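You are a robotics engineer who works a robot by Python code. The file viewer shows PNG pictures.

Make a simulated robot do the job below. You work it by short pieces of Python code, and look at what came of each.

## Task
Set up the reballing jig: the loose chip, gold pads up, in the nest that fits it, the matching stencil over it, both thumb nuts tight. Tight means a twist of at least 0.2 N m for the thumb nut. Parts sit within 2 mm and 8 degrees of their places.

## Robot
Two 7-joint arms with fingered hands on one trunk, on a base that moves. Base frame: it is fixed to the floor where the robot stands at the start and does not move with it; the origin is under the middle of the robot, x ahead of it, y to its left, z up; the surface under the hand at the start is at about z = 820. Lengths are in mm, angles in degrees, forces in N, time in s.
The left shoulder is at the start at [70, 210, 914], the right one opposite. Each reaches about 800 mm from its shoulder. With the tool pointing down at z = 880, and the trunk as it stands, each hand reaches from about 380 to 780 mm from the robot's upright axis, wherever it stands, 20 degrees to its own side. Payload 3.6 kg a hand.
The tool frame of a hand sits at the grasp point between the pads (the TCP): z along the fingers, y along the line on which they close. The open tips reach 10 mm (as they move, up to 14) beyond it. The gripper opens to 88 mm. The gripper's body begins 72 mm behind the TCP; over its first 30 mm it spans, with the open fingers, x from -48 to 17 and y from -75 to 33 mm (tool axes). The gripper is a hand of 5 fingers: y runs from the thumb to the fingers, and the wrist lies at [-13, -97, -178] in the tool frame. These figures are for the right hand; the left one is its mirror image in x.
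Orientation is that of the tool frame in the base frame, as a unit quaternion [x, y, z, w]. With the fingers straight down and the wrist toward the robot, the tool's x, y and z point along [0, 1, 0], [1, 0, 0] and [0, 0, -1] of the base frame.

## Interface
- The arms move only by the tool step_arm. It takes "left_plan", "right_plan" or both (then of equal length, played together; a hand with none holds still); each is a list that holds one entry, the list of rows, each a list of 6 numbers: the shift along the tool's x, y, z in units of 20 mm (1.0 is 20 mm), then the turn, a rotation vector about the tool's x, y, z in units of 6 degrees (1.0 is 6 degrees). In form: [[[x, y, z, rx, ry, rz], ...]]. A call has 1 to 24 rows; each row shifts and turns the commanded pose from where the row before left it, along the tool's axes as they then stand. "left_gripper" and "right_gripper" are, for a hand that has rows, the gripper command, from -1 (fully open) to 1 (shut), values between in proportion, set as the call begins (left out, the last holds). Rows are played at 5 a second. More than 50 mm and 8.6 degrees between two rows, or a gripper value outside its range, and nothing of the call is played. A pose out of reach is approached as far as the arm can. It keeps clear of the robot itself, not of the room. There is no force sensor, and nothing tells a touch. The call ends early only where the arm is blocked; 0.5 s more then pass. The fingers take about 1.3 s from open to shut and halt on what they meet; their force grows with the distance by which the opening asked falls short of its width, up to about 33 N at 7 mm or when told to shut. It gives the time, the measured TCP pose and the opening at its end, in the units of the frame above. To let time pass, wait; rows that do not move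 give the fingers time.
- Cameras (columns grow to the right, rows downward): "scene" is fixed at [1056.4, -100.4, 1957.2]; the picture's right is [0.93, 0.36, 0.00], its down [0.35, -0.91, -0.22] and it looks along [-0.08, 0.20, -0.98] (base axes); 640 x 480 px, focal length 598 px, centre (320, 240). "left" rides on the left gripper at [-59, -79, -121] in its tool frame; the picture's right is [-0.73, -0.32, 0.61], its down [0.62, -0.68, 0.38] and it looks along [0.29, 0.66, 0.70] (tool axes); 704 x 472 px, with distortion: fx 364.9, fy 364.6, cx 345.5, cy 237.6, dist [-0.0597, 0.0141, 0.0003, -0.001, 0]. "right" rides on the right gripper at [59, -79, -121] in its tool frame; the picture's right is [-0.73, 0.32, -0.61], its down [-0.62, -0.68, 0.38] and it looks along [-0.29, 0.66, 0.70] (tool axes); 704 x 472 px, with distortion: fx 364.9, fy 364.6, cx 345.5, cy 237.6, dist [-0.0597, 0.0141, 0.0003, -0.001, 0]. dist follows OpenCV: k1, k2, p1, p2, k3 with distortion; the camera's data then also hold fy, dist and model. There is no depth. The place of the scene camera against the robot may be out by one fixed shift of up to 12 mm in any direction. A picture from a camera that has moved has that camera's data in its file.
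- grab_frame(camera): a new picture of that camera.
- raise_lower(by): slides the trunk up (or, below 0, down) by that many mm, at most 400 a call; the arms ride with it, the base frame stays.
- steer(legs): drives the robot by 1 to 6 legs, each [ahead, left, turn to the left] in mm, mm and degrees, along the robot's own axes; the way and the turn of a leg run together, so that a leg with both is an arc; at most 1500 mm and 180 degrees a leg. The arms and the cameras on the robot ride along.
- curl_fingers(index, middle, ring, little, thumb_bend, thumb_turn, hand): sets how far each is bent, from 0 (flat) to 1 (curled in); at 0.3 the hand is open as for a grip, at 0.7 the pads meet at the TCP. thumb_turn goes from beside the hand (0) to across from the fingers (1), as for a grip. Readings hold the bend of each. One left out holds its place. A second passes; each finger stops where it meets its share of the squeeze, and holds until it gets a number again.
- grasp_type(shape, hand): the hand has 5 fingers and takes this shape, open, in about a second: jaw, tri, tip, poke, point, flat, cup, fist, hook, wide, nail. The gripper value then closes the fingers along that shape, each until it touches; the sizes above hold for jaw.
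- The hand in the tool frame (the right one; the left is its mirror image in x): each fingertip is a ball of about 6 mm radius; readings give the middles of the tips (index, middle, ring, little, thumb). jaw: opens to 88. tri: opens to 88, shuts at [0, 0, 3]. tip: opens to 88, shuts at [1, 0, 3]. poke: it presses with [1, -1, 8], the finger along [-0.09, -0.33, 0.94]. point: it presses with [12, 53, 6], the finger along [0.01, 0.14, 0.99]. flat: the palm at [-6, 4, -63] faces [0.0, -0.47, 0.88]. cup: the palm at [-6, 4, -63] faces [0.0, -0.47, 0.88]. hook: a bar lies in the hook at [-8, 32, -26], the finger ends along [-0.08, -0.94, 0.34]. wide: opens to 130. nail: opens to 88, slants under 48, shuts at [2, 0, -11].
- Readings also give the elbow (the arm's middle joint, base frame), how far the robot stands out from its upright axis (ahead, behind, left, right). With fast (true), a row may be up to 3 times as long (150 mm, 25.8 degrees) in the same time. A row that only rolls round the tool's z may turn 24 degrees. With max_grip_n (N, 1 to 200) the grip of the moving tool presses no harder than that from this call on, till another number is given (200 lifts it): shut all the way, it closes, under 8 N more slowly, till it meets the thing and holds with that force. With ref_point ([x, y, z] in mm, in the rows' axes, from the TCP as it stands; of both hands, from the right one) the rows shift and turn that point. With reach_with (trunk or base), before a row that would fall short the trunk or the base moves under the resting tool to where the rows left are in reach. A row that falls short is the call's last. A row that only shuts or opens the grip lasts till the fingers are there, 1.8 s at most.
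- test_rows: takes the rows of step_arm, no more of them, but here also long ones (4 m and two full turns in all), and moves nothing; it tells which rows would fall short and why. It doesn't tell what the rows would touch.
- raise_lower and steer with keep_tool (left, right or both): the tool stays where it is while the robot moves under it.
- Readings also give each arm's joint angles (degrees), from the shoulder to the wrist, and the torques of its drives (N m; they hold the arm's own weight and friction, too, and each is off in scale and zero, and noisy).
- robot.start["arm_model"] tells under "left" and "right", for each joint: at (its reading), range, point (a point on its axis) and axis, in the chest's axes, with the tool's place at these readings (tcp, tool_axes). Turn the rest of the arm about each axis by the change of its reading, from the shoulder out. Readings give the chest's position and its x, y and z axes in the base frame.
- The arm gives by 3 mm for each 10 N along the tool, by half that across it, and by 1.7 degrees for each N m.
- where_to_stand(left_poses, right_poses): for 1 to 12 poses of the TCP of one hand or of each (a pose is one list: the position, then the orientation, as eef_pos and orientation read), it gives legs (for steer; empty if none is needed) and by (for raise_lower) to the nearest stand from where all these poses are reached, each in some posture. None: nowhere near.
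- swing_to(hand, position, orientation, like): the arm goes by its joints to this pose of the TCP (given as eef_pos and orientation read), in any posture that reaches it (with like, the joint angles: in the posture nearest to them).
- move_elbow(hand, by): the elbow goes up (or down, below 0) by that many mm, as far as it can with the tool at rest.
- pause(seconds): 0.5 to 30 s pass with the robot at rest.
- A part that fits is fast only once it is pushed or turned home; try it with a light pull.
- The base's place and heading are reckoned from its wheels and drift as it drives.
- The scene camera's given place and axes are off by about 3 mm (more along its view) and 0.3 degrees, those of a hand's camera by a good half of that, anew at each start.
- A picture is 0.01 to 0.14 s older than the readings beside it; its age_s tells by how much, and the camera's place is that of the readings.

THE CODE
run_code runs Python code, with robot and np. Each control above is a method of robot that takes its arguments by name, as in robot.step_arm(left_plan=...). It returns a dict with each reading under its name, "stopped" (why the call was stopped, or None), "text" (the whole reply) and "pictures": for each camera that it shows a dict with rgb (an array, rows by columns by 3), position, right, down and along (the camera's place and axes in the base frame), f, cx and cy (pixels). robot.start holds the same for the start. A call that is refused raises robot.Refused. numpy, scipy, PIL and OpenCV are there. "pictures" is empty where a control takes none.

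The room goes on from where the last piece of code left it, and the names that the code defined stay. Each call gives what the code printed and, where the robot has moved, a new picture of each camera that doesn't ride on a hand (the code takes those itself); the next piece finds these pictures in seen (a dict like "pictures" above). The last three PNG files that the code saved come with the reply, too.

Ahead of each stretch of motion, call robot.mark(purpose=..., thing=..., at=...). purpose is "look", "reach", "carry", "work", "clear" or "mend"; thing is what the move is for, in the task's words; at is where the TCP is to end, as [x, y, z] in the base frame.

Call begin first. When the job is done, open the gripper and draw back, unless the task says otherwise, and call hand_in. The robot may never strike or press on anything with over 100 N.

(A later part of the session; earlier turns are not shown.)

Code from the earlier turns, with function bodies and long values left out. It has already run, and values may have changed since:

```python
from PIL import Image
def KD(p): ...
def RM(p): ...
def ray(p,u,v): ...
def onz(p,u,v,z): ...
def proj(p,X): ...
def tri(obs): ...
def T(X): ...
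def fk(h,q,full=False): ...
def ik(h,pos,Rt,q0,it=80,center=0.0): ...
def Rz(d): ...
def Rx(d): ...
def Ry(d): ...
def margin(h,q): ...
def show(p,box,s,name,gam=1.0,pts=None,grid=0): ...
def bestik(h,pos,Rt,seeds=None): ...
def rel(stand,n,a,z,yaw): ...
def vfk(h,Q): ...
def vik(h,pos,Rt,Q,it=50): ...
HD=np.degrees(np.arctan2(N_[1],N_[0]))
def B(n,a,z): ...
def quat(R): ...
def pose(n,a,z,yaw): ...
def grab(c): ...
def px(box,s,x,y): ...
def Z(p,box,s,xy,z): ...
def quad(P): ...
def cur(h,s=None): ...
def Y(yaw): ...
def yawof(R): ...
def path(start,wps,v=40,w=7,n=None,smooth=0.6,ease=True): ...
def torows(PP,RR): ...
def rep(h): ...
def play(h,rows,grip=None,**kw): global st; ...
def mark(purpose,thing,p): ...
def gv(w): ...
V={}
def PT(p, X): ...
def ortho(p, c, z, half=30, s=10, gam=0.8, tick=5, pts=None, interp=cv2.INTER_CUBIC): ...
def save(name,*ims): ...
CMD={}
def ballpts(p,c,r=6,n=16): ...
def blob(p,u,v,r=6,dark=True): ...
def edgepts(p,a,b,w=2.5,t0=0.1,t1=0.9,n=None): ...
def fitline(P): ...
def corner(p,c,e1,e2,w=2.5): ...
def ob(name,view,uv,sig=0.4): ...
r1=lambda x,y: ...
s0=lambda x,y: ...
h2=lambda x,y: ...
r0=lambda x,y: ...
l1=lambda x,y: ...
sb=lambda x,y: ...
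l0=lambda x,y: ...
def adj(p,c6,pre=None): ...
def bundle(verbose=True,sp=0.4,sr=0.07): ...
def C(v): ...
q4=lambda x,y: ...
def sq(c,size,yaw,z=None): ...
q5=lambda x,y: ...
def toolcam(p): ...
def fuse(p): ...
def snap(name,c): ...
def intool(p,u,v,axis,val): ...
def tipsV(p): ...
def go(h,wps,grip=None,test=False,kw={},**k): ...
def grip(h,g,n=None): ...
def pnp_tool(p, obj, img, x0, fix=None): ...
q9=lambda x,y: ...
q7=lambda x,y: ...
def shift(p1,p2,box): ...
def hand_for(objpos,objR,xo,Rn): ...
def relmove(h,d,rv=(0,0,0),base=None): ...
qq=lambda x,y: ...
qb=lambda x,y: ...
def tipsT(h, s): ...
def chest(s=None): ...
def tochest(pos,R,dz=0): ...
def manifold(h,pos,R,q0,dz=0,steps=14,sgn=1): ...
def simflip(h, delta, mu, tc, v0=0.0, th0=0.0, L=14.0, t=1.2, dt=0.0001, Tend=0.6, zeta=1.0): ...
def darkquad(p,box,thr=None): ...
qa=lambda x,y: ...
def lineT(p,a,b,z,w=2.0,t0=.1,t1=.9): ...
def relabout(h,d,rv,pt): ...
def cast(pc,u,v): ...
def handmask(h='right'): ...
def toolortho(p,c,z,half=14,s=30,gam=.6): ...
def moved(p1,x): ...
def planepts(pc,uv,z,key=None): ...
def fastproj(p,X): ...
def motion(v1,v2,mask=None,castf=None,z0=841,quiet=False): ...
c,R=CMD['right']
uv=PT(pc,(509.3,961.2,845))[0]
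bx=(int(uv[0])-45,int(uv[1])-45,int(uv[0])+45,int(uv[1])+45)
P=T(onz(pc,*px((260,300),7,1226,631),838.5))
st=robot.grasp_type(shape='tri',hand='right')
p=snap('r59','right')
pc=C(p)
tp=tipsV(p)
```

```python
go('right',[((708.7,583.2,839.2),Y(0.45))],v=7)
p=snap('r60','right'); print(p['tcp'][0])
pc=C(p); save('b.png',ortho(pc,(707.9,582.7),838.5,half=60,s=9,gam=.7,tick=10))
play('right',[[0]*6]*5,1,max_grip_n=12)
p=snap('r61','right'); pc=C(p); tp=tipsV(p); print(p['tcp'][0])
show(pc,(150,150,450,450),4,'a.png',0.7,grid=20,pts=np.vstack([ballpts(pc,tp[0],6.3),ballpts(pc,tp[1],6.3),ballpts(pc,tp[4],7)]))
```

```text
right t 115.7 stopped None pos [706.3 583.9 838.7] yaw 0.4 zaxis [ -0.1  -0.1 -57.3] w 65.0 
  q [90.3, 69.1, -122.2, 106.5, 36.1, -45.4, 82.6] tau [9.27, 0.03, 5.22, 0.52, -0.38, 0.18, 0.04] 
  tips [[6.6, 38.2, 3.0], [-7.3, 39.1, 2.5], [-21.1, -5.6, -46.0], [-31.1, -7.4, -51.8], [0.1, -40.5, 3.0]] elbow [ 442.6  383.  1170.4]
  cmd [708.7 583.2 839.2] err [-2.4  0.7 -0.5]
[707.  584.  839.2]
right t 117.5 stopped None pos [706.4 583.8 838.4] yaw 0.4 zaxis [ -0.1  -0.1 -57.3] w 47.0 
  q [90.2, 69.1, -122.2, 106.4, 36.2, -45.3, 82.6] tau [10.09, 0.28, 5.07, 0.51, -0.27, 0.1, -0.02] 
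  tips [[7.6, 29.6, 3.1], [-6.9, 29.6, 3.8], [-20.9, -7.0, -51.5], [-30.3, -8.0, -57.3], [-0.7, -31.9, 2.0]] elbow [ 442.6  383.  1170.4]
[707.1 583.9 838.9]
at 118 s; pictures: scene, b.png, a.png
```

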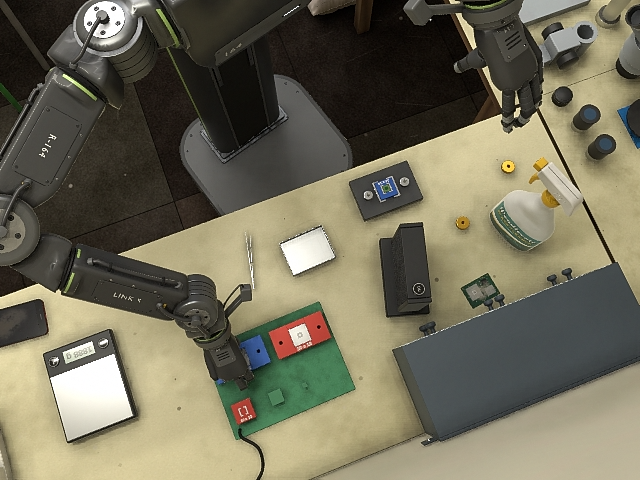

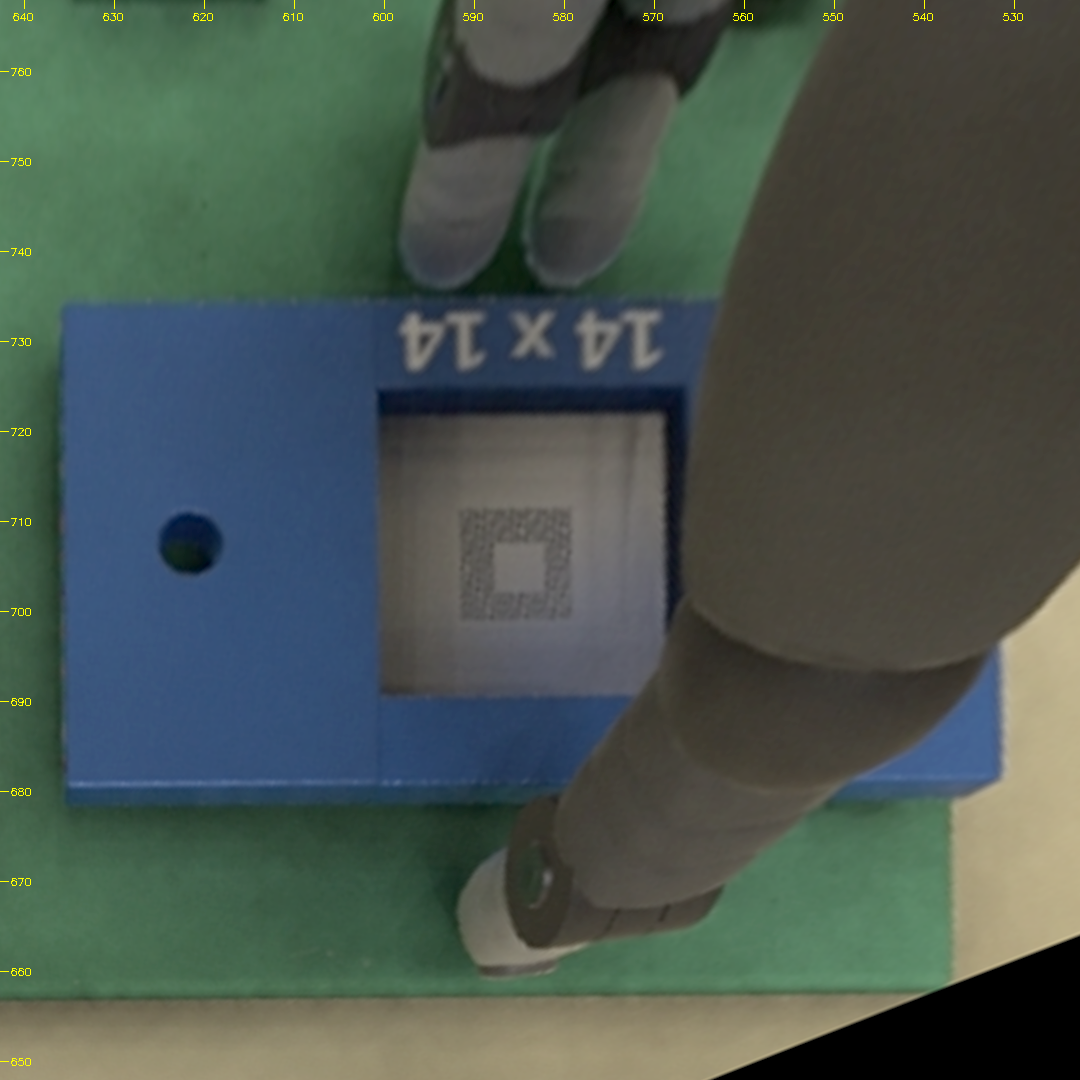

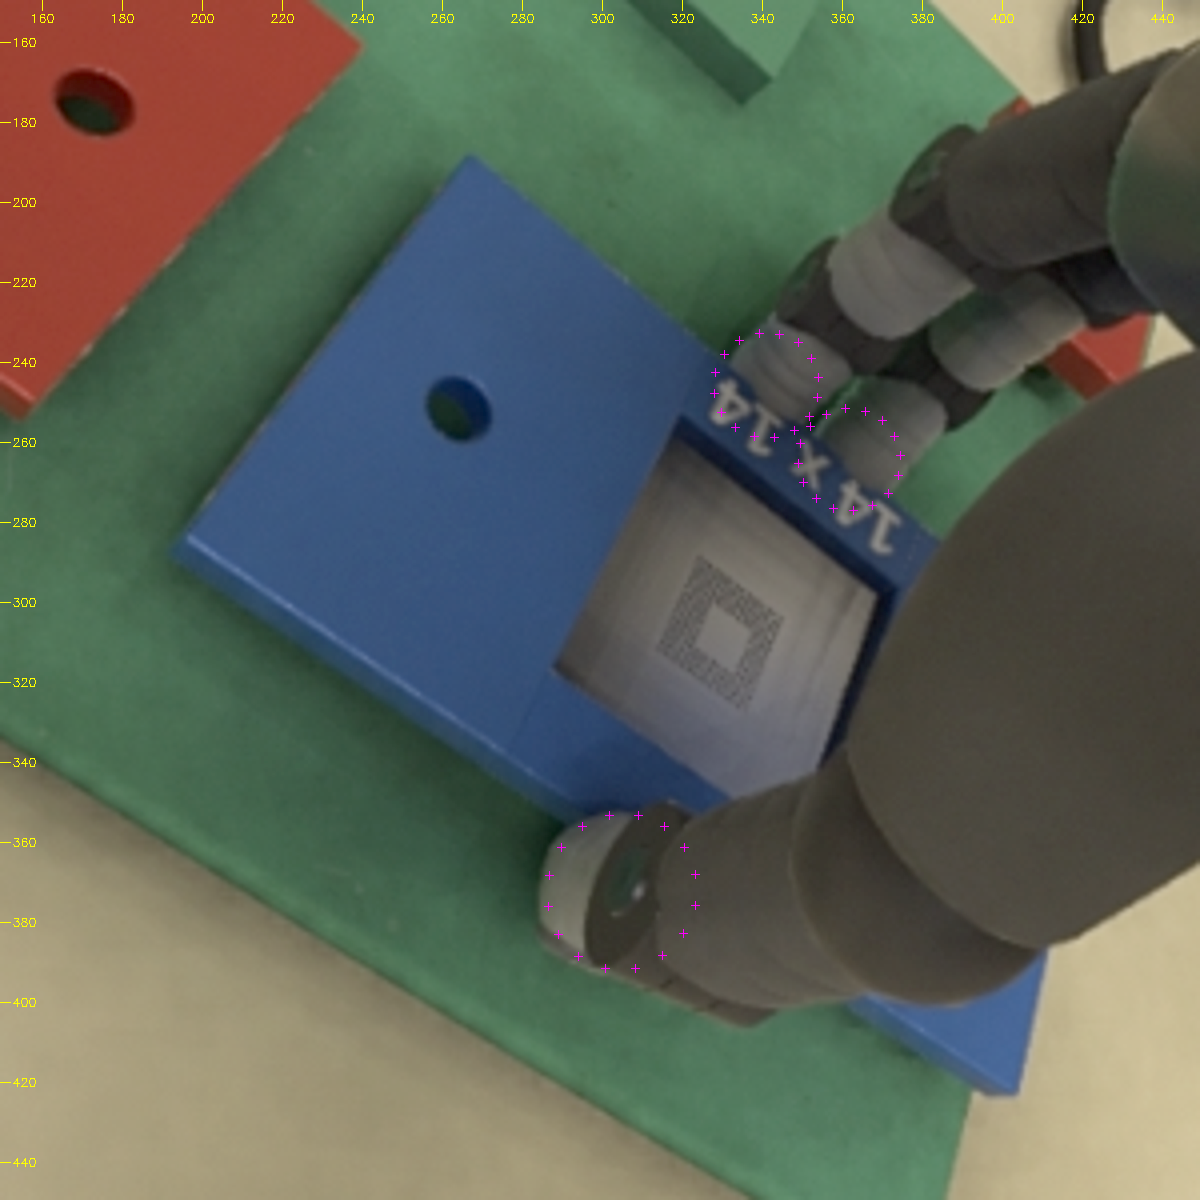

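```python
mark('carry','the 14 x 14 stencil',(509,961,852))
c,R=CMD['right']
go('right',[(c+[0,0,22],R)],v=8)
p=snap('r62','right'); pc=C(p); print(p['tcp'][0])
print('hole',shift(V['r61'],p,(250,238,280,266)),'window',shift(V['r61'],p,(300,275,360,335)),'right corner',shift(V['r61'],p,(385,405,410,428)))
show(pc,(150,150,450,450),4,'a.png',0.7,grid=20)
```

```text
right t 118.9 stopped None pos [708.8 583.7 860.4] yaw 0.4 zaxis [ -0.1  -0.1 -57.3] w 47.1 
  q [92.8, 70.8, -121.2, 108.4, 39.5, -47.4, 79.1] tau [9.77, 0.05, 5.61, 0.4, -0.29, 0.14, -0.03] 
  tips [[7.6, 29.6, 3.1], [-6.9, 29.6, 3.8], [-21.0, -5.4, -55.1], [-30.4, -5.1, -60.1], [0.2, -31.8, 2.8]] elbow [ 438.6  379.6 1178.7]
  cmd [708.7 583.2 861.2] err [ 0.1  0.5 -0.8]
[708.5 583.4 860. ]
hole ([0.17000000178813934, -0.3199999928474426], 0.997) window ([0.07999999821186066, -0.11999999731779099], 0.998) right corner ([1.3700000047683716, -0.6499999761581421], 0.776)
at 119 s; pictures: scene, a.png
```

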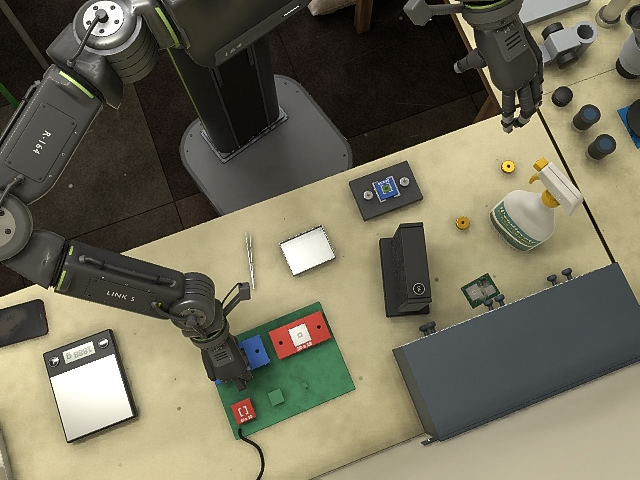

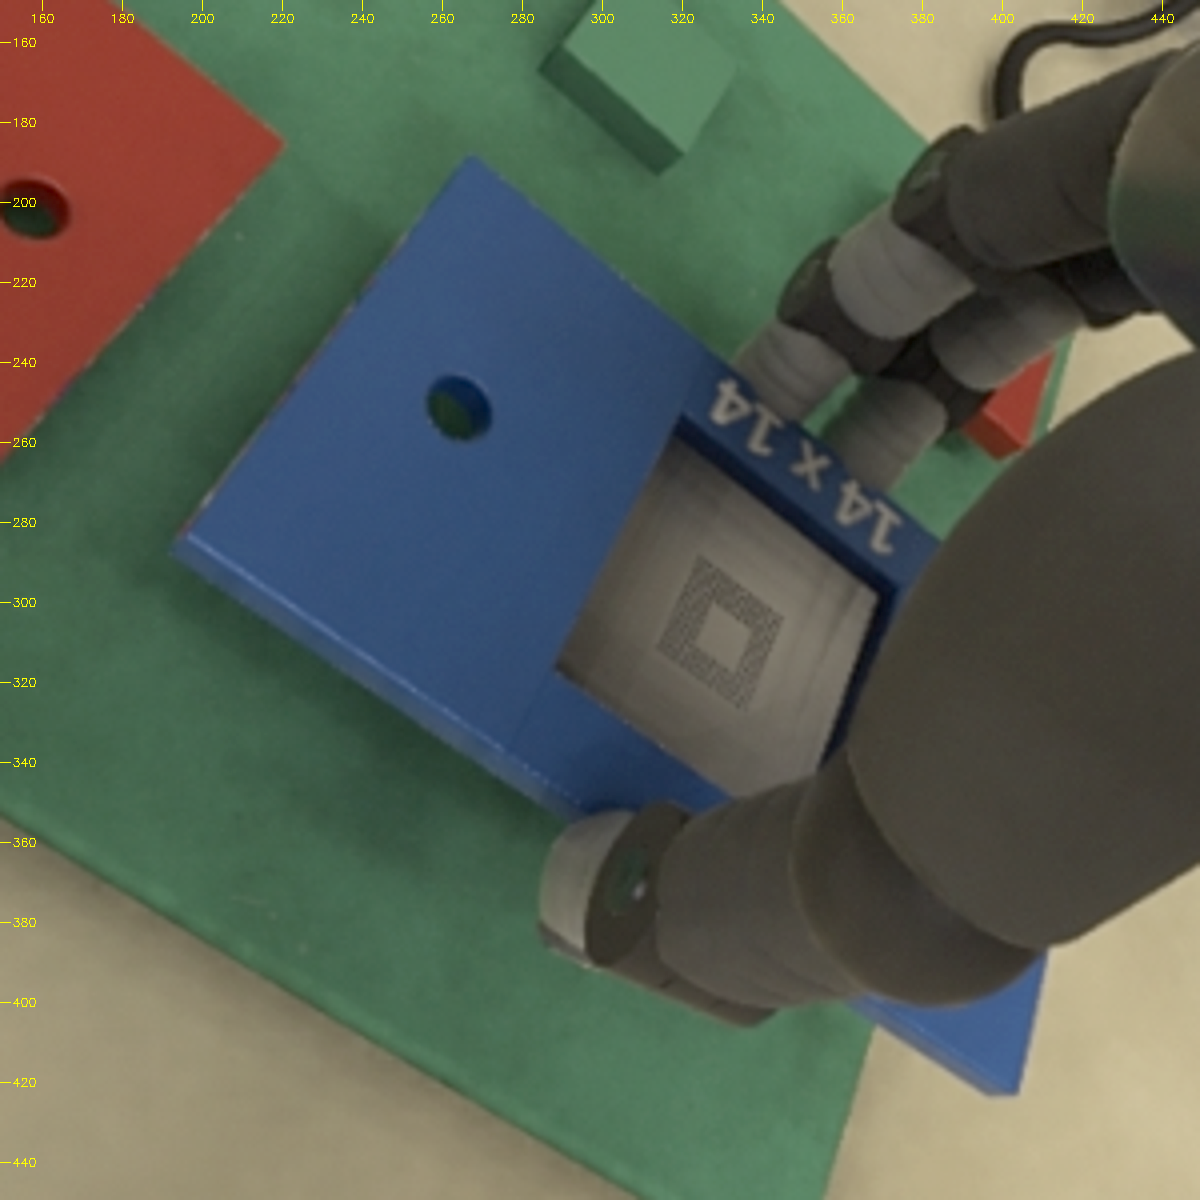

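```python
yaws=np.arange(-140,61,20)
for stand in [(120,800,15,267),(60,880,15,267),(40,900,15,267),(20,880,15,267),(40,900,0,267),(10,900,0,267),(40,940,5,267),(40,860,25,267),(0,900,10,267)]:
    Q,m,P=vik('right',*[np.array([x]) for x in rel(stand,509,961,852,0)],np.array([[110,45,-100,95,95,-60,30.]]))
    mn=[int(vik('left',*[np.array([x]) for x in rel(stand,*j)],np.array([[90,45,-80,95,75,-40,30.]]))[1][0]) for j in ((624,1074,830,-15),(554,1206,830,0))]
    print(stand,'right at jig',m.round(0),Q[0].round(0),'left nuts',mn)
    for a in (924,1000):
        PR=[rel(stand,509,a,865,y) for y in yaws]
        Q,m,P=vik('left',np.array([x[0] for x in PR]),np.array([x[1] for x in PR]),np.tile([90,45,-80,95,75,-40,30.],(len(yaws),1)))
        print('     ',a,dict(zip(yaws.tolist(),m.astype(int).tolist())))
```

```text
(120, 800, 15, 267) right at jig [12.] [ 105.  -11. -132.  106.   63.  -69.  143.] left nuts [42, 41]
      924 {-140: 16, -120: 25, -100: 34, -80: 35, -60: 28, -40: 22, -20: 18, 0: 16, 20: 11, 40: 10, 60: 9}
      1000 {-140: 13, -120: 21, -100: 30, -80: 37, -60: 29, -40: 22, -20: 17, 0: 15, 20: 11, 40: 8, 60: 7}
(60, 880, 15, 267) right at jig [12.] [ 103.    8. -135.  114.   51.  -69.  136.] left nuts [41, 38]
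      924 {-140: 8, -120: 20, -100: 32, -80: 40, -60: 42, -40: 37, -20: 28, 0: 20, 20: 14, 40: 8, 60: 3}
      1000 {-140: 7, -120: 18, -100: 30, -80: 39, -60: 42, -40: 35, -20: 30, 0: 21, 20: 15, 40: 12, 60: 10}
(40, 900, 15, 267) right at jig [13.] [ 102.   15. -134.  114.   48.  -68.  132.] left nuts [41, 38]
      924 {-140: 2, -120: 17, -100: 30, -80: 36, -60: 39, -40: 37, -20: 29, 0: 21, 20: 13, 40: 6, 60: 0}
      1000 {-140: 3, -120: 15, -100: 28, -80: 39, -60: 43, -40: 40, -20: 31, 0: 22, 20: 16, 40: 13, 60: 9}
(20, 880, 15, 267) right at jig [14.] [ 101.   13. -132.  107.   50.  -67.  127.] left nuts [41, 40]
      924 {-140: -5, -120: 13, -100: 27, -80: 36, -60: 40, -40: 39, -20: 31, 0: 22, 20: 16, 40: 9, 60: 2}
      1000 {-140: -3, -120: 11, -100: 25, -80: 37, -60: 43, -40: 41, -20: 34, 0: 24, 20: 18, 40: 13, 60: 9}
(40, 900, 0, 267) right at jig [17.] [  99.   -1. -128.  101.   51.  -64.  121.] left nuts [39, 37]
      924 {-140: 14, -120: 26, -100: 36, -80: 42, -60: 36, -40: 31, -20: 24, 0: 16, 20: 12, 40: 10, 60: 8}
      1000 {-140: 13, -120: 23, -100: 33, -80: 41, -60: 33, -40: 27, -20: 24, 0: 16, 20: 11, 40: 8, 60: 7}
(10, 900, 0, 267) right at jig [19.] [  96.    0. -126.   94.   52.  -62.  114.] left nuts [41, 38]
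      924 {-140: 9, -120: 21, -100: 34, -80: 42, -60: 43, -40: 36, -20: 27, 0: 18, 20: 14, 40: 11, 60: 7}
      1000 {-140: 8, -120: 19, -100: 31, -80: 40, -60: 40, -40: 34, -20: 29, 0: 19, 20: 13, 40: 10, 60: 7}
(40, 940, 5, 267) right at jig [15.] [ 100.   11. -131.  111.   46.  -66.  125.] left nuts [38, 33]
      924 {-140: 11, -120: 24, -100: 36, -80: 42, -60: 41, -40: 34, -20: 25, 0: 18, 20: 13, 40: 8, 60: 3}
      1000 {-140: 11, -120: 22, -100: 34, -80: 41, -60: 39, -40: 33, -20: 27, 0: 18, 20: 14, 40: 11, 60: 8}
(40, 860, 25, 267) right at jig [10.] [ 103.   19. -136.  116.   50.  -71.  137.] left nuts [30, 42]
      924 {-140: -53, -120: 7, -100: 19, -80: 27, -60: 31, -40: 32, -20: 28, 0: 20, 20: 12, 40: 4, 60: -1}
      1000 {-140: -13, -120: 5, -100: 20, -80: 34, -60: 40, -40: 42, -20: 35, 0: 27, 20: 19, 40: 14, 60: 7}
(0, 900, 10, 267) right at jig [17.] [  98.   12. -129.  102.   50.  -64.  120.] left nuts [43, 39]
      924 {-140: -7, -120: 13, -100: 28, -80: 38, -60: 42, -40: 39, -20: 31, 0: 22, 20: 16, 40: 10, 60: 3}
      1000 {-140: -4, -120: 11, -100: 25, -80: 38, -60: 43, -40: 41, -20: 33, 0: 24, 20: 17, 40: 13, 60: 9}
at 119 s; pictures: none, as the robot has not moved
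```

```python
mark('carry','the 14 x 14 stencil',(509,961,852))
go('right',[((700,600,885),Y(4),22),((660,700,900),Y(12))],v=35)
def basepose(s): 
    x_,y_,h_=s['robot x, y, heading']; return T([x_,y_,0]),h_-HD
b0,h0=basepose(st); print(b0,h0); s_before=st
d=Rz(-h0)@(np.array([20,900,0])-b0); th=np.radians(-h0)
leg=np.linalg.solve(np.array([[np.sin(th),-(1-np.cos(th))],[1-np.cos(th),np.sin(th)]])/th,d[:2]); print(leg)
st=robot.steer(legs=[[float(leg[0]),float(leg[1]),float(-h0)]]); rep('right'); rep('left')
b1,h1=basepose(st); print(b1,h1)
CMD['right']=(b1+Rz(h1-h0)@(CMD['right'][0]-b0),Rz(h1-h0)@CMD['right'][1]); print(CMD['right'][0],yawof(CMD['right'][1]))
p=snap('r63','right'); pl=snap('l63','left')
print('hole',shift(V['r62'],p,(250,238,280,266)),'window',shift(V['r62'],p,(300,275,360,335)))
save('a.png',pl['rgb'],p['rgb'])
```

```text
right t 120.8 stopped None pos [656.6 701.  899.5] yaw 12.2 zaxis [ -0.4  -0.  -57.3] w 47.0 
  q [95.6, 61.5, -118.5, 121.7, 39.8, -57.9, 82.9] tau [10.93, -0.74, 5.38, 0.45, -0.43, 0.17, 0.0] 
  tips [[7.6, 29.6, 3.1], [-6.9, 29.6, 3.8], [-21.0, -5.4, -55.1], [-30.4, -5.1, -60.1], [0.2, -31.8, 2.8]] elbow [ 474.3  412.6 1190.7]
  cmd [660. 700. 900.] err [-3.4  1.  -0.5]
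[121.8 805.    0. ] 15.10940290319354
[-88.7 107.9]
right t 122.5 stopped None pos [509.1 657.4 900.3] yaw -3.0 zaxis [  0.1  -0.1 -57.3] w 47.0 
  q [95.5, 61.6, -118.4, 121.7, 39.3, -57.9, 83.1] tau [9.89, -0.49, 5.44, 0.27, -0.32, 0.16, -0.05] 
  tips [[7.6, 29.6, 3.1], [-6.9, 29.6, 3.8], [-21.0, -5.4, -55.1], [-30.4, -5.1, -60.1], [0.2, -31.8, 2.8]] elbow [ 255.4  426.3 1189.6]
left t 122.5 stopped None pos [ 488.6 1007.8 1259. ] yaw -0.1 zaxis [  0.    0.1 -57.3] w 87.8 
  q [142.3, 38.4, -105.7, 107.4, 99.6, -80.7, 66.6] tau [9.42, -4.43, 3.69, -3.46, -0.68, 0.26, -0.06] 
  tips [[-5.3, 48.9, 1.5], [9.5, 50.5, 2.9], [22.5, 49.9, -0.6], [35.6, 48.3, -16.0], [-0.7, -49.9, 1.1]] elbow [ 249.  1276.5 1387.2]
[ 16.4 896.9   0. ] 0.20940290319354204
[509.5 657.  900. ] -2.899999999999992
hole None window ([0.09000000357627869, -0.14000000059604645], 0.993)
at 123 s; pictures: scene, a.png
```

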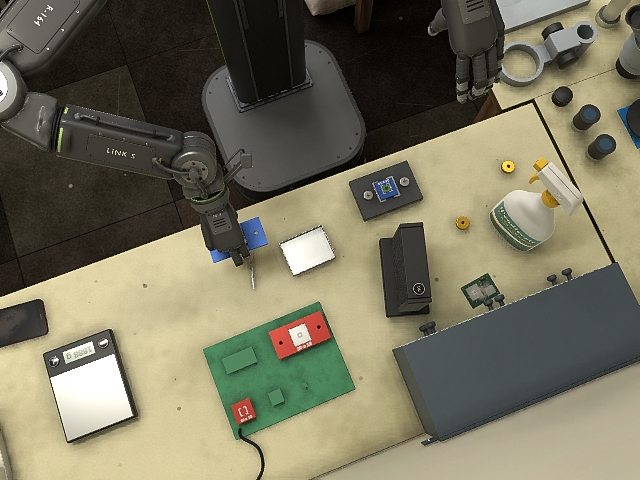

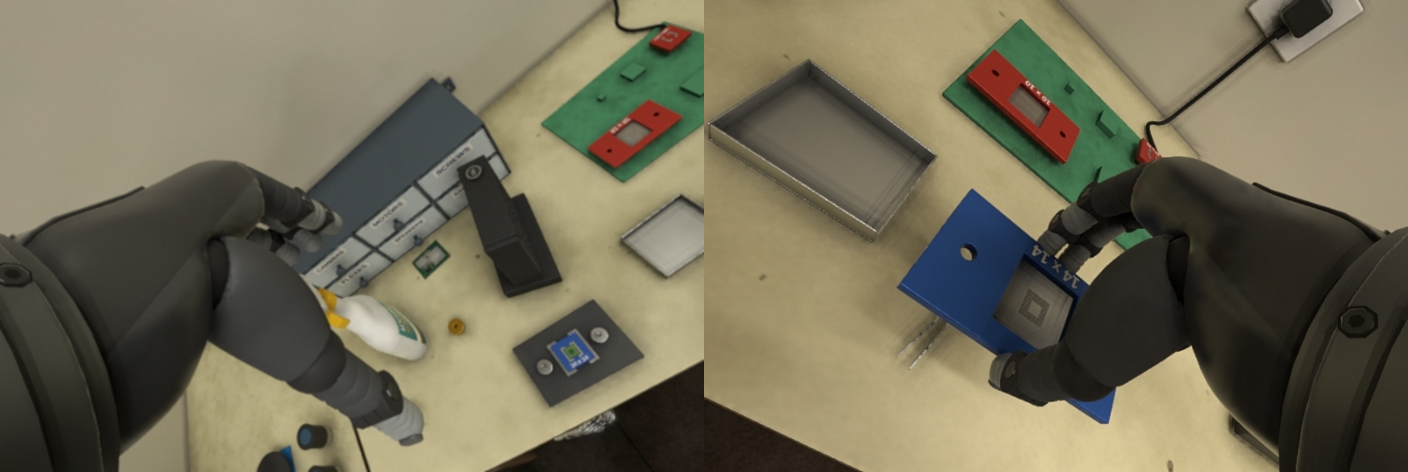

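```python
rep('right');rep('left');print(CMD)
pr=snap('r64','right');pl=snap('l64','left')
ps=robot.grab_frame(camera='scene')
print(ps.keys())
Image.fromarray(pr['rgb']).save('r.png');Image.fromarray(pl['rgb']).save('l.png')
```

```text
right t 122.5 stopped None pos [509.1 657.4 900.3] yaw -3.0 zaxis [  0.1  -0.1 -57.3] w 47.0 
  q [95.5, 61.6, -118.4, 121.7, 39.3, -57.9, 83.1] tau [9.89, -0.49, 5.44, 0.27, -0.32, 0.16, -0.05] 
  tips [[7.6, 29.6, 3.1], [-6.9, 29.6, 3.8], [-21.0, -5.4, -55.1], [-30.4, -5.1, -60.1], [0.2, -31.8, 2.8]] elbow [ 255.4  426.3 1189.6]
left t 122.5 stopped None pos [ 488.6 1007.8 1259. ] yaw -0.1 zaxis [  0.    0.1 -57.3] w 87.8 
  q [142.3, 38.4, -105.7, 107.4, 99.6, -80.7, 66.6] tau [9.42, -4.43, 3.69, -3.46, -0.68, 0.26, -0.06] 
  tips [[-5.3, 48.9, 1.5], [9.5, 50.5, 2.9], [22.5, 49.9, -0.6], [35.6, 48.3, -16.0], [-0.7, -49.9, 1.1]] elbow [ 249.  1276.5 1387.2]
{'right': (array([509.5, 657. , 900. ]), array([[ 0.1,  1. ,  0. ],
       [ 1. , -0.1,  0. ],
       [ 0. ,  0. , -1. ]]))}
dict_keys(['stopped', 'text', 'taken', 'pictures'])
at 123 s; pictures: r.png, l.png
```

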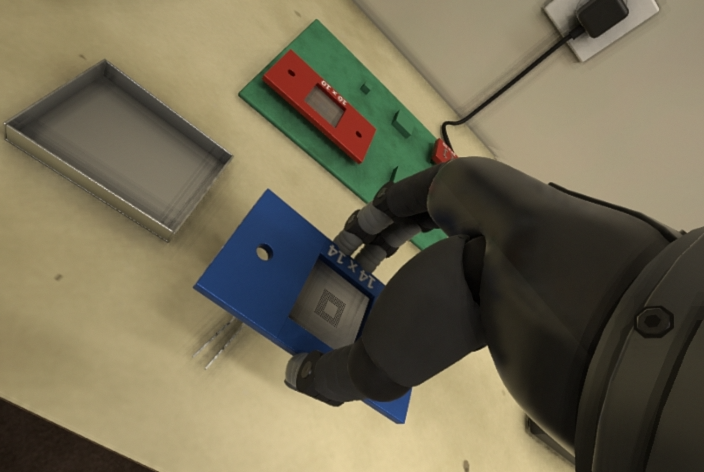

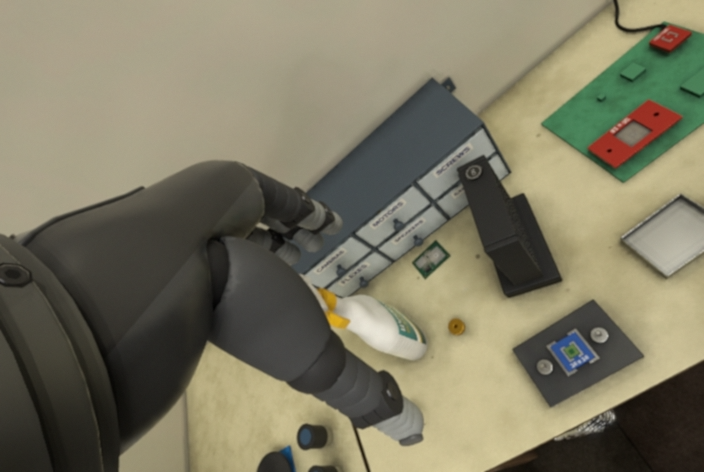

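```python
sc=ps['pictures']['scene']
Image.fromarray(sc['rgb']).resize((1280,960),Image.BICUBIC).save('s.png')
pc=C('l64')
jp=[(509.2,999.8,859.7),(507.9,923.6,859.7),(623.9,1074,834),(553.9,1206.5,834)]
show(V['l64'],(430,270,670,430),5,'l.png',0.8,pts=PT(pc,jp))
go('right',[((507,800,900),Y(-2)),((508,950,885),Y(-1)),((508,961.7,872),Y(-1))],test=True)
print(robot.test_rows(right_plan=[torows(*path(CMD['right'],[((507,800,900),Y(-2)),((508,950,885),Y(-1)),((508,961.7,852),Y(-1))]))])['text'])
```

```text
10 ['every row is in reach', 'right fingertips at the last pose, as now bent (base frame): [[1078.0, 251.0, 868.0], [1068.0, 241.0, 868.0], [1034.0, 258.0, 926.0], [1027.0, 251.0, 931.0], [1033.0, 293.0, 869.0]]']
every row is in reach
right fingertips at the last pose, as now bent (base frame): [[1078.0, 251.0, 848.0], [1068.0, 241.0, 848.0], [1035.0, 258.0, 906.0], [1027.0, 251.0, 911.0], [1033.0, 293.0, 849.0]]
at 123 s; pictures: scene, s.png, l.png
```

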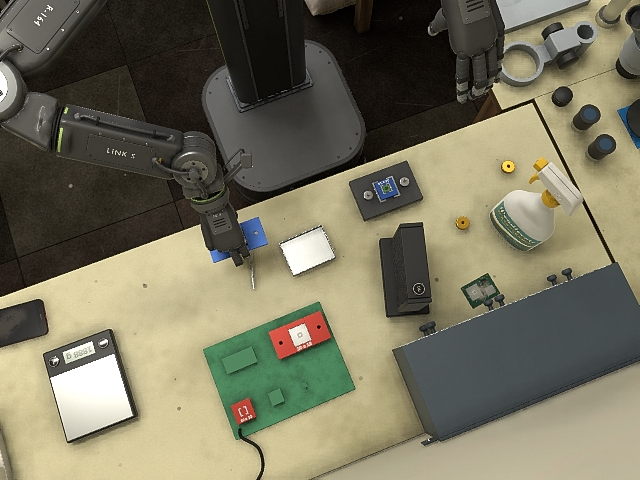

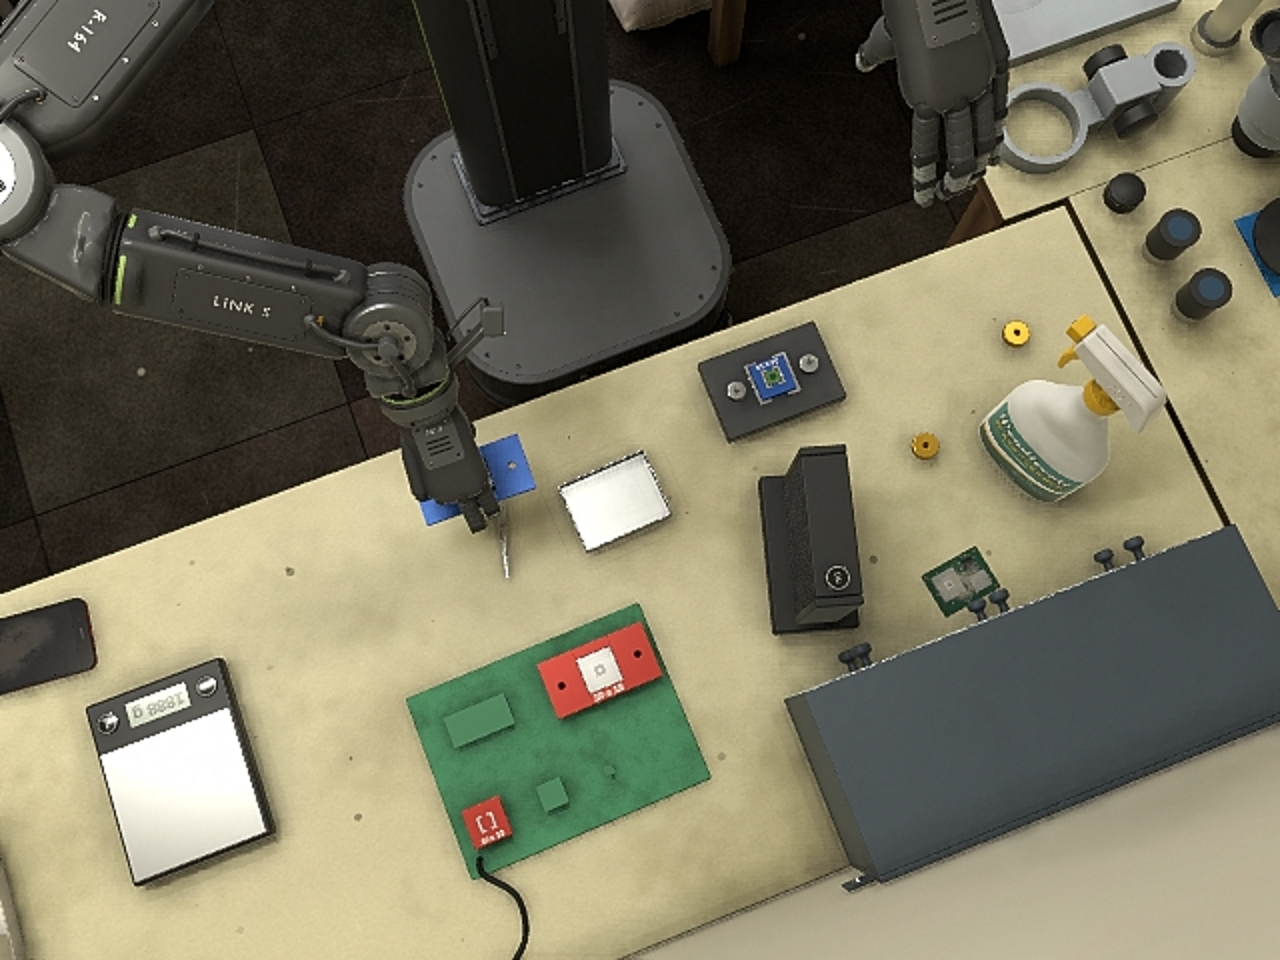

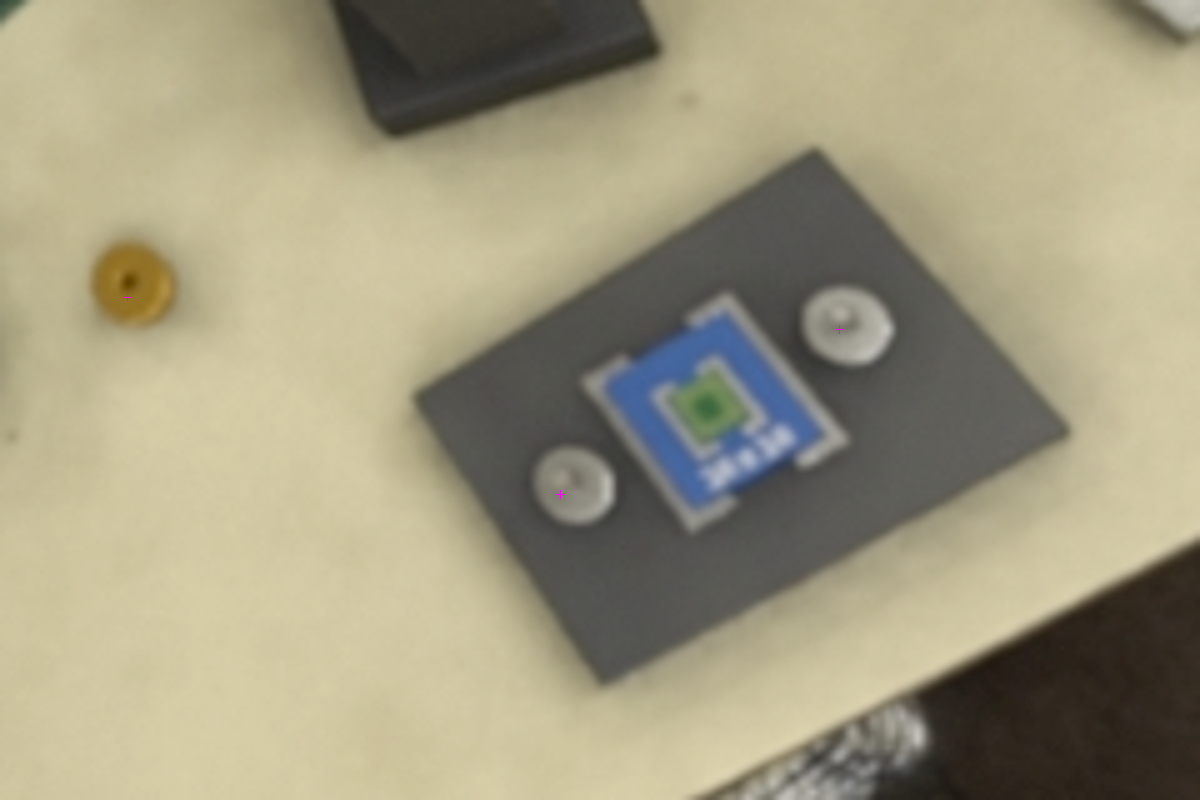

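```python
mark('carry','stencil',(509,961.7,852))
go('right',[((509,858,888),Y(-1.5))],v=35)
p=snap('r65','right'); pc=C(p)
Image.fromarray(p['rgb']).save('r.png')
print(PT(pc,jp[:2]))
save('o.png',ortho(pc,(509,962),838,half=75,s=7,gam=.7,tick=10))
```

```text
right t 125.4 stopped None pos [508.5 858.8 886.6] yaw -1.7 zaxis [ -0.2   0.1 -57.3] w 46.9 
  q [92.6, 24.1, -115.8, 112.6, 43.1, -71.8, 105.8] tau [13.87, 0.77, 5.38, 0.55, -0.54, -0.09, 0.03] 
  tips [[7.6, 29.6, 3.1], [-6.9, 29.6, 3.8], [-21.0, -5.4, -55.1], [-30.4, -5.1, -60.1], [0.2, -31.8, 2.8]] elbow [ 377.2  584.7 1186.7]
  cmd [509. 858. 888.] err [-0.5  0.8 -1.4]
[[ 13.4 111.9]
 [183.3 236.1]]
at 125 s; pictures: scene, r.png, o.png
```

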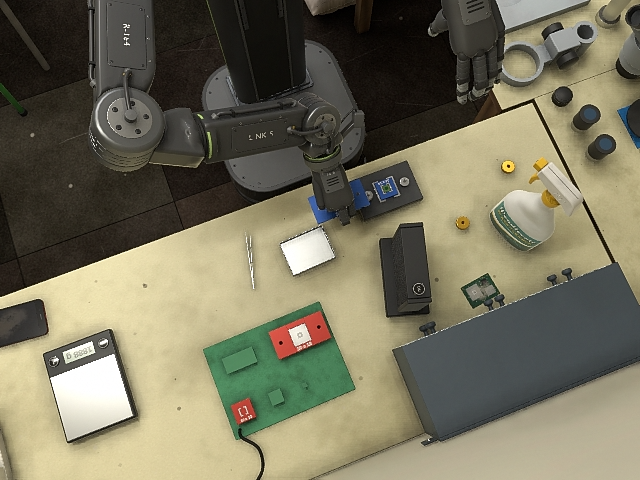

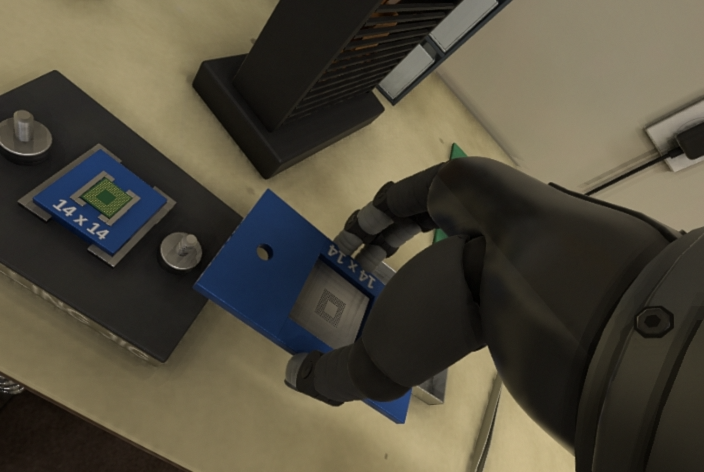

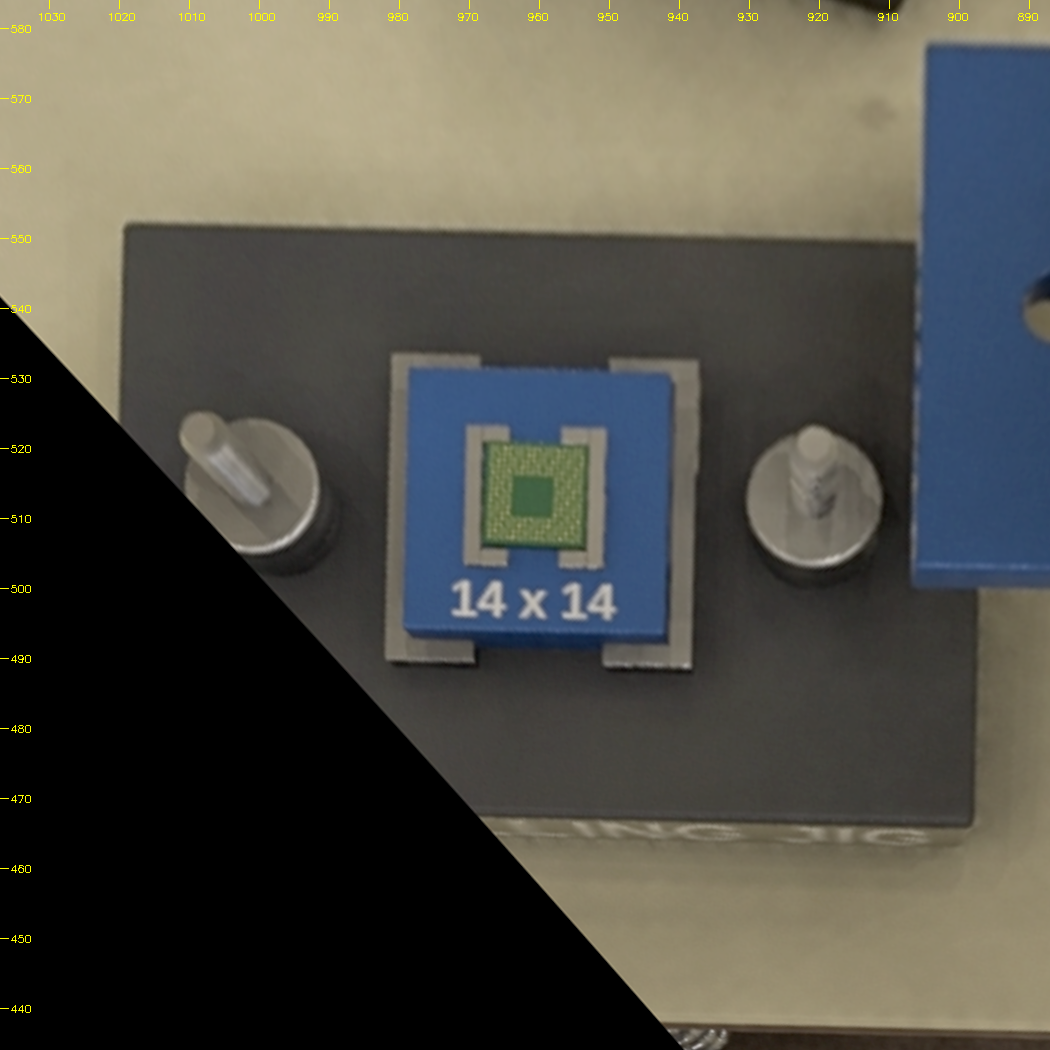

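```python
print(p['tcp'][0],yawof(p['tcp'][1]),p['tcp'][1][:,2]*57.3)
a=[ortho(pc,(509,aa),z,half=14,s=18,gam=.7,tick=2) for z in (847,859.7) for aa in (997,921)]
Image.fromarray(np.vstack([np.hstack(a[:2]),np.hstack(a[2:])])).save('o.png')
Image.fromarray(toolortho(p,(0,0),0.5,half=60,s=9)).save('t.png')
show(p,(185,180,420,430),4,'r.png',0.7,grid=10)
```

```text
[508.8 858.2 887. ] -1.6587480619172197 [ -0.2   0.1 -57.3]
at 125 s; pictures: o.png, t.png, r.png
```

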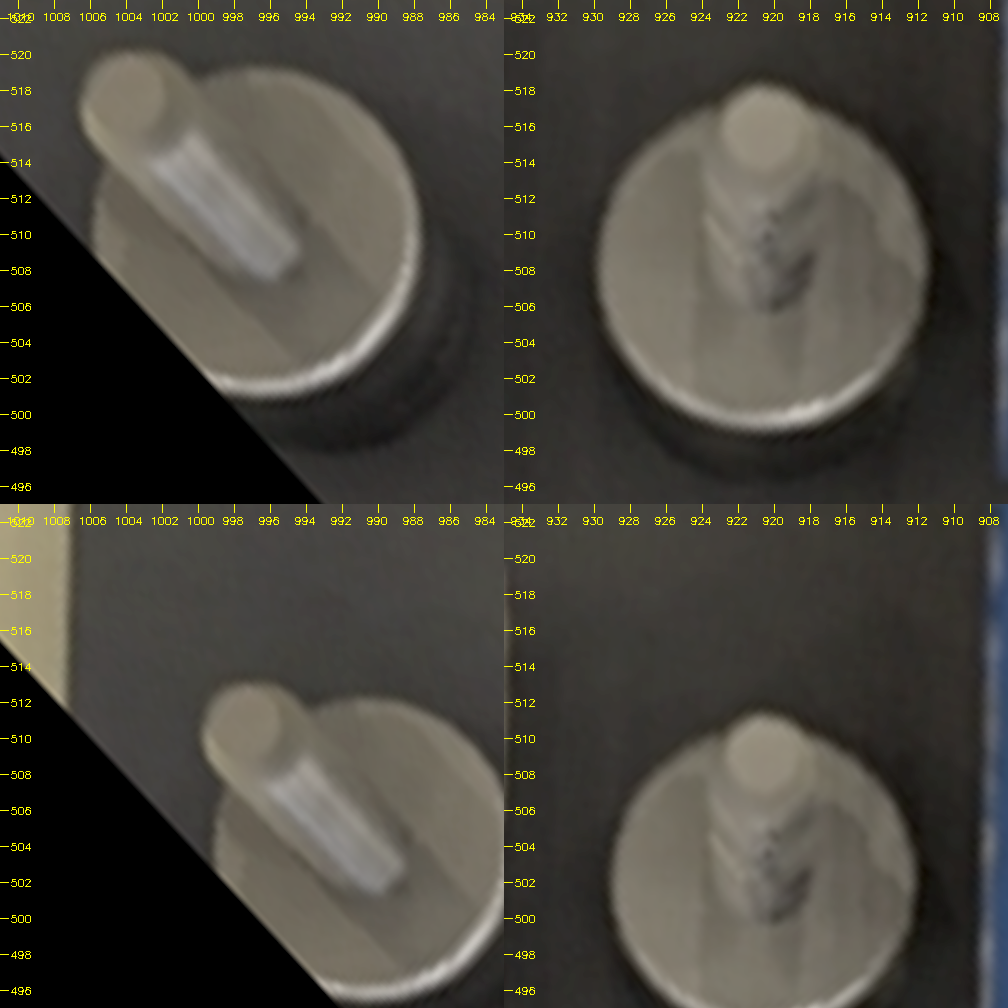

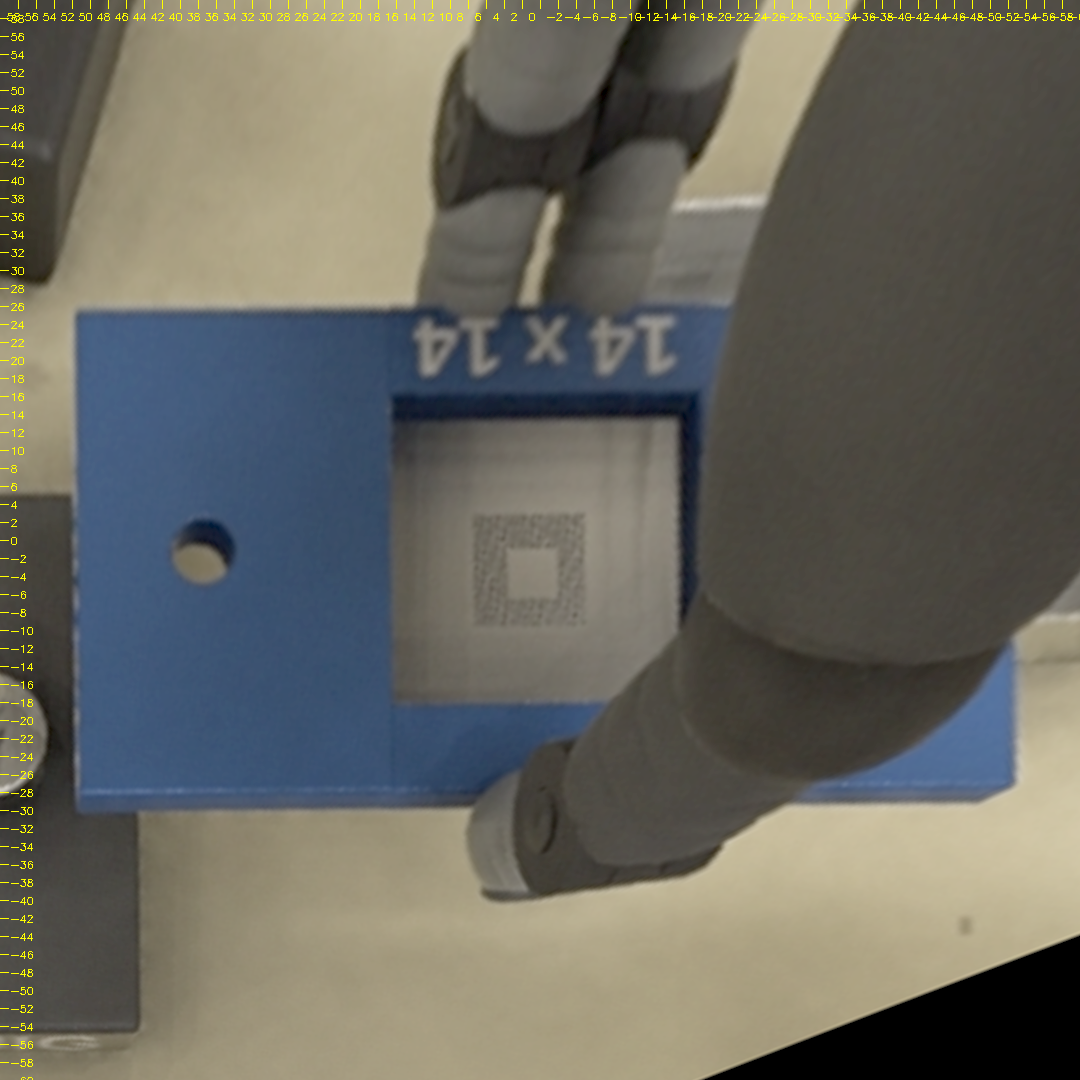

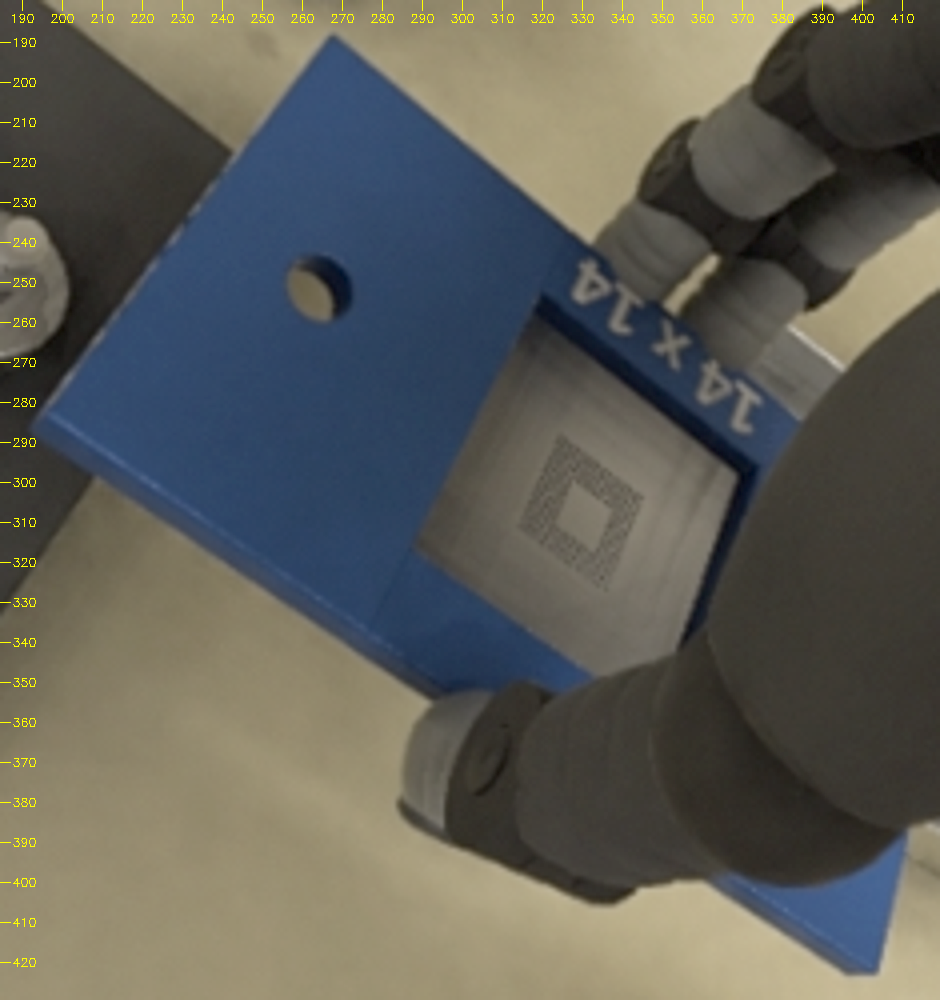

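```python
go('right',[((510.2,945,882),Y(-1.7)),((510.3,959.1,876),Y(-1.7),15),((510.3,959.1,869.5),Y(-1.7),8)],v=30,smooth=0.4)
p=snap('r66','right'); pc=C(p)
print(p['tcp'][0],yawof(p['tcp'][1]),p['tcp'][1][:,2]*57.3)
Image.fromarray(p['rgb']).save('r.png')
save('o.png',ortho(pc,(509,962),838,half=75,s=7,gam=.7,tick=10))
Image.fromarray(toolortho(p,(37.3,-1.2),0.5,half=10,s=40)).save('t.png')
```

```text
right t 127.1 stopped None pos [512.8 958.4 868.6] yaw -1.7 zaxis [  0.1  -0.1 -57.3] w 46.6 
  q [90.0, 4.8, -115.8, 97.0, 47.4, -72.6, 109.5] tau [13.52, 0.79, 5.16, 0.13, -0.54, -0.06, 0.05] 
  tips [[7.4, 28.7, 2.7], [-8.4, 29.3, 3.0], [-20.8, -3.6, -55.2], [-30.4, -5.1, -60.1], [0.2, -31.8, 2.8]] elbow [ 398.2  683.3 1174.5]
  cmd [510.3 959.1 869.5] err [ 2.5 -0.7 -0.9]
[512.3 957.8 868.4] -1.7094863534698124 [  0.1  -0.1 -57.3]
at 127 s; pictures: scene, r.png, o.png, t.png
```

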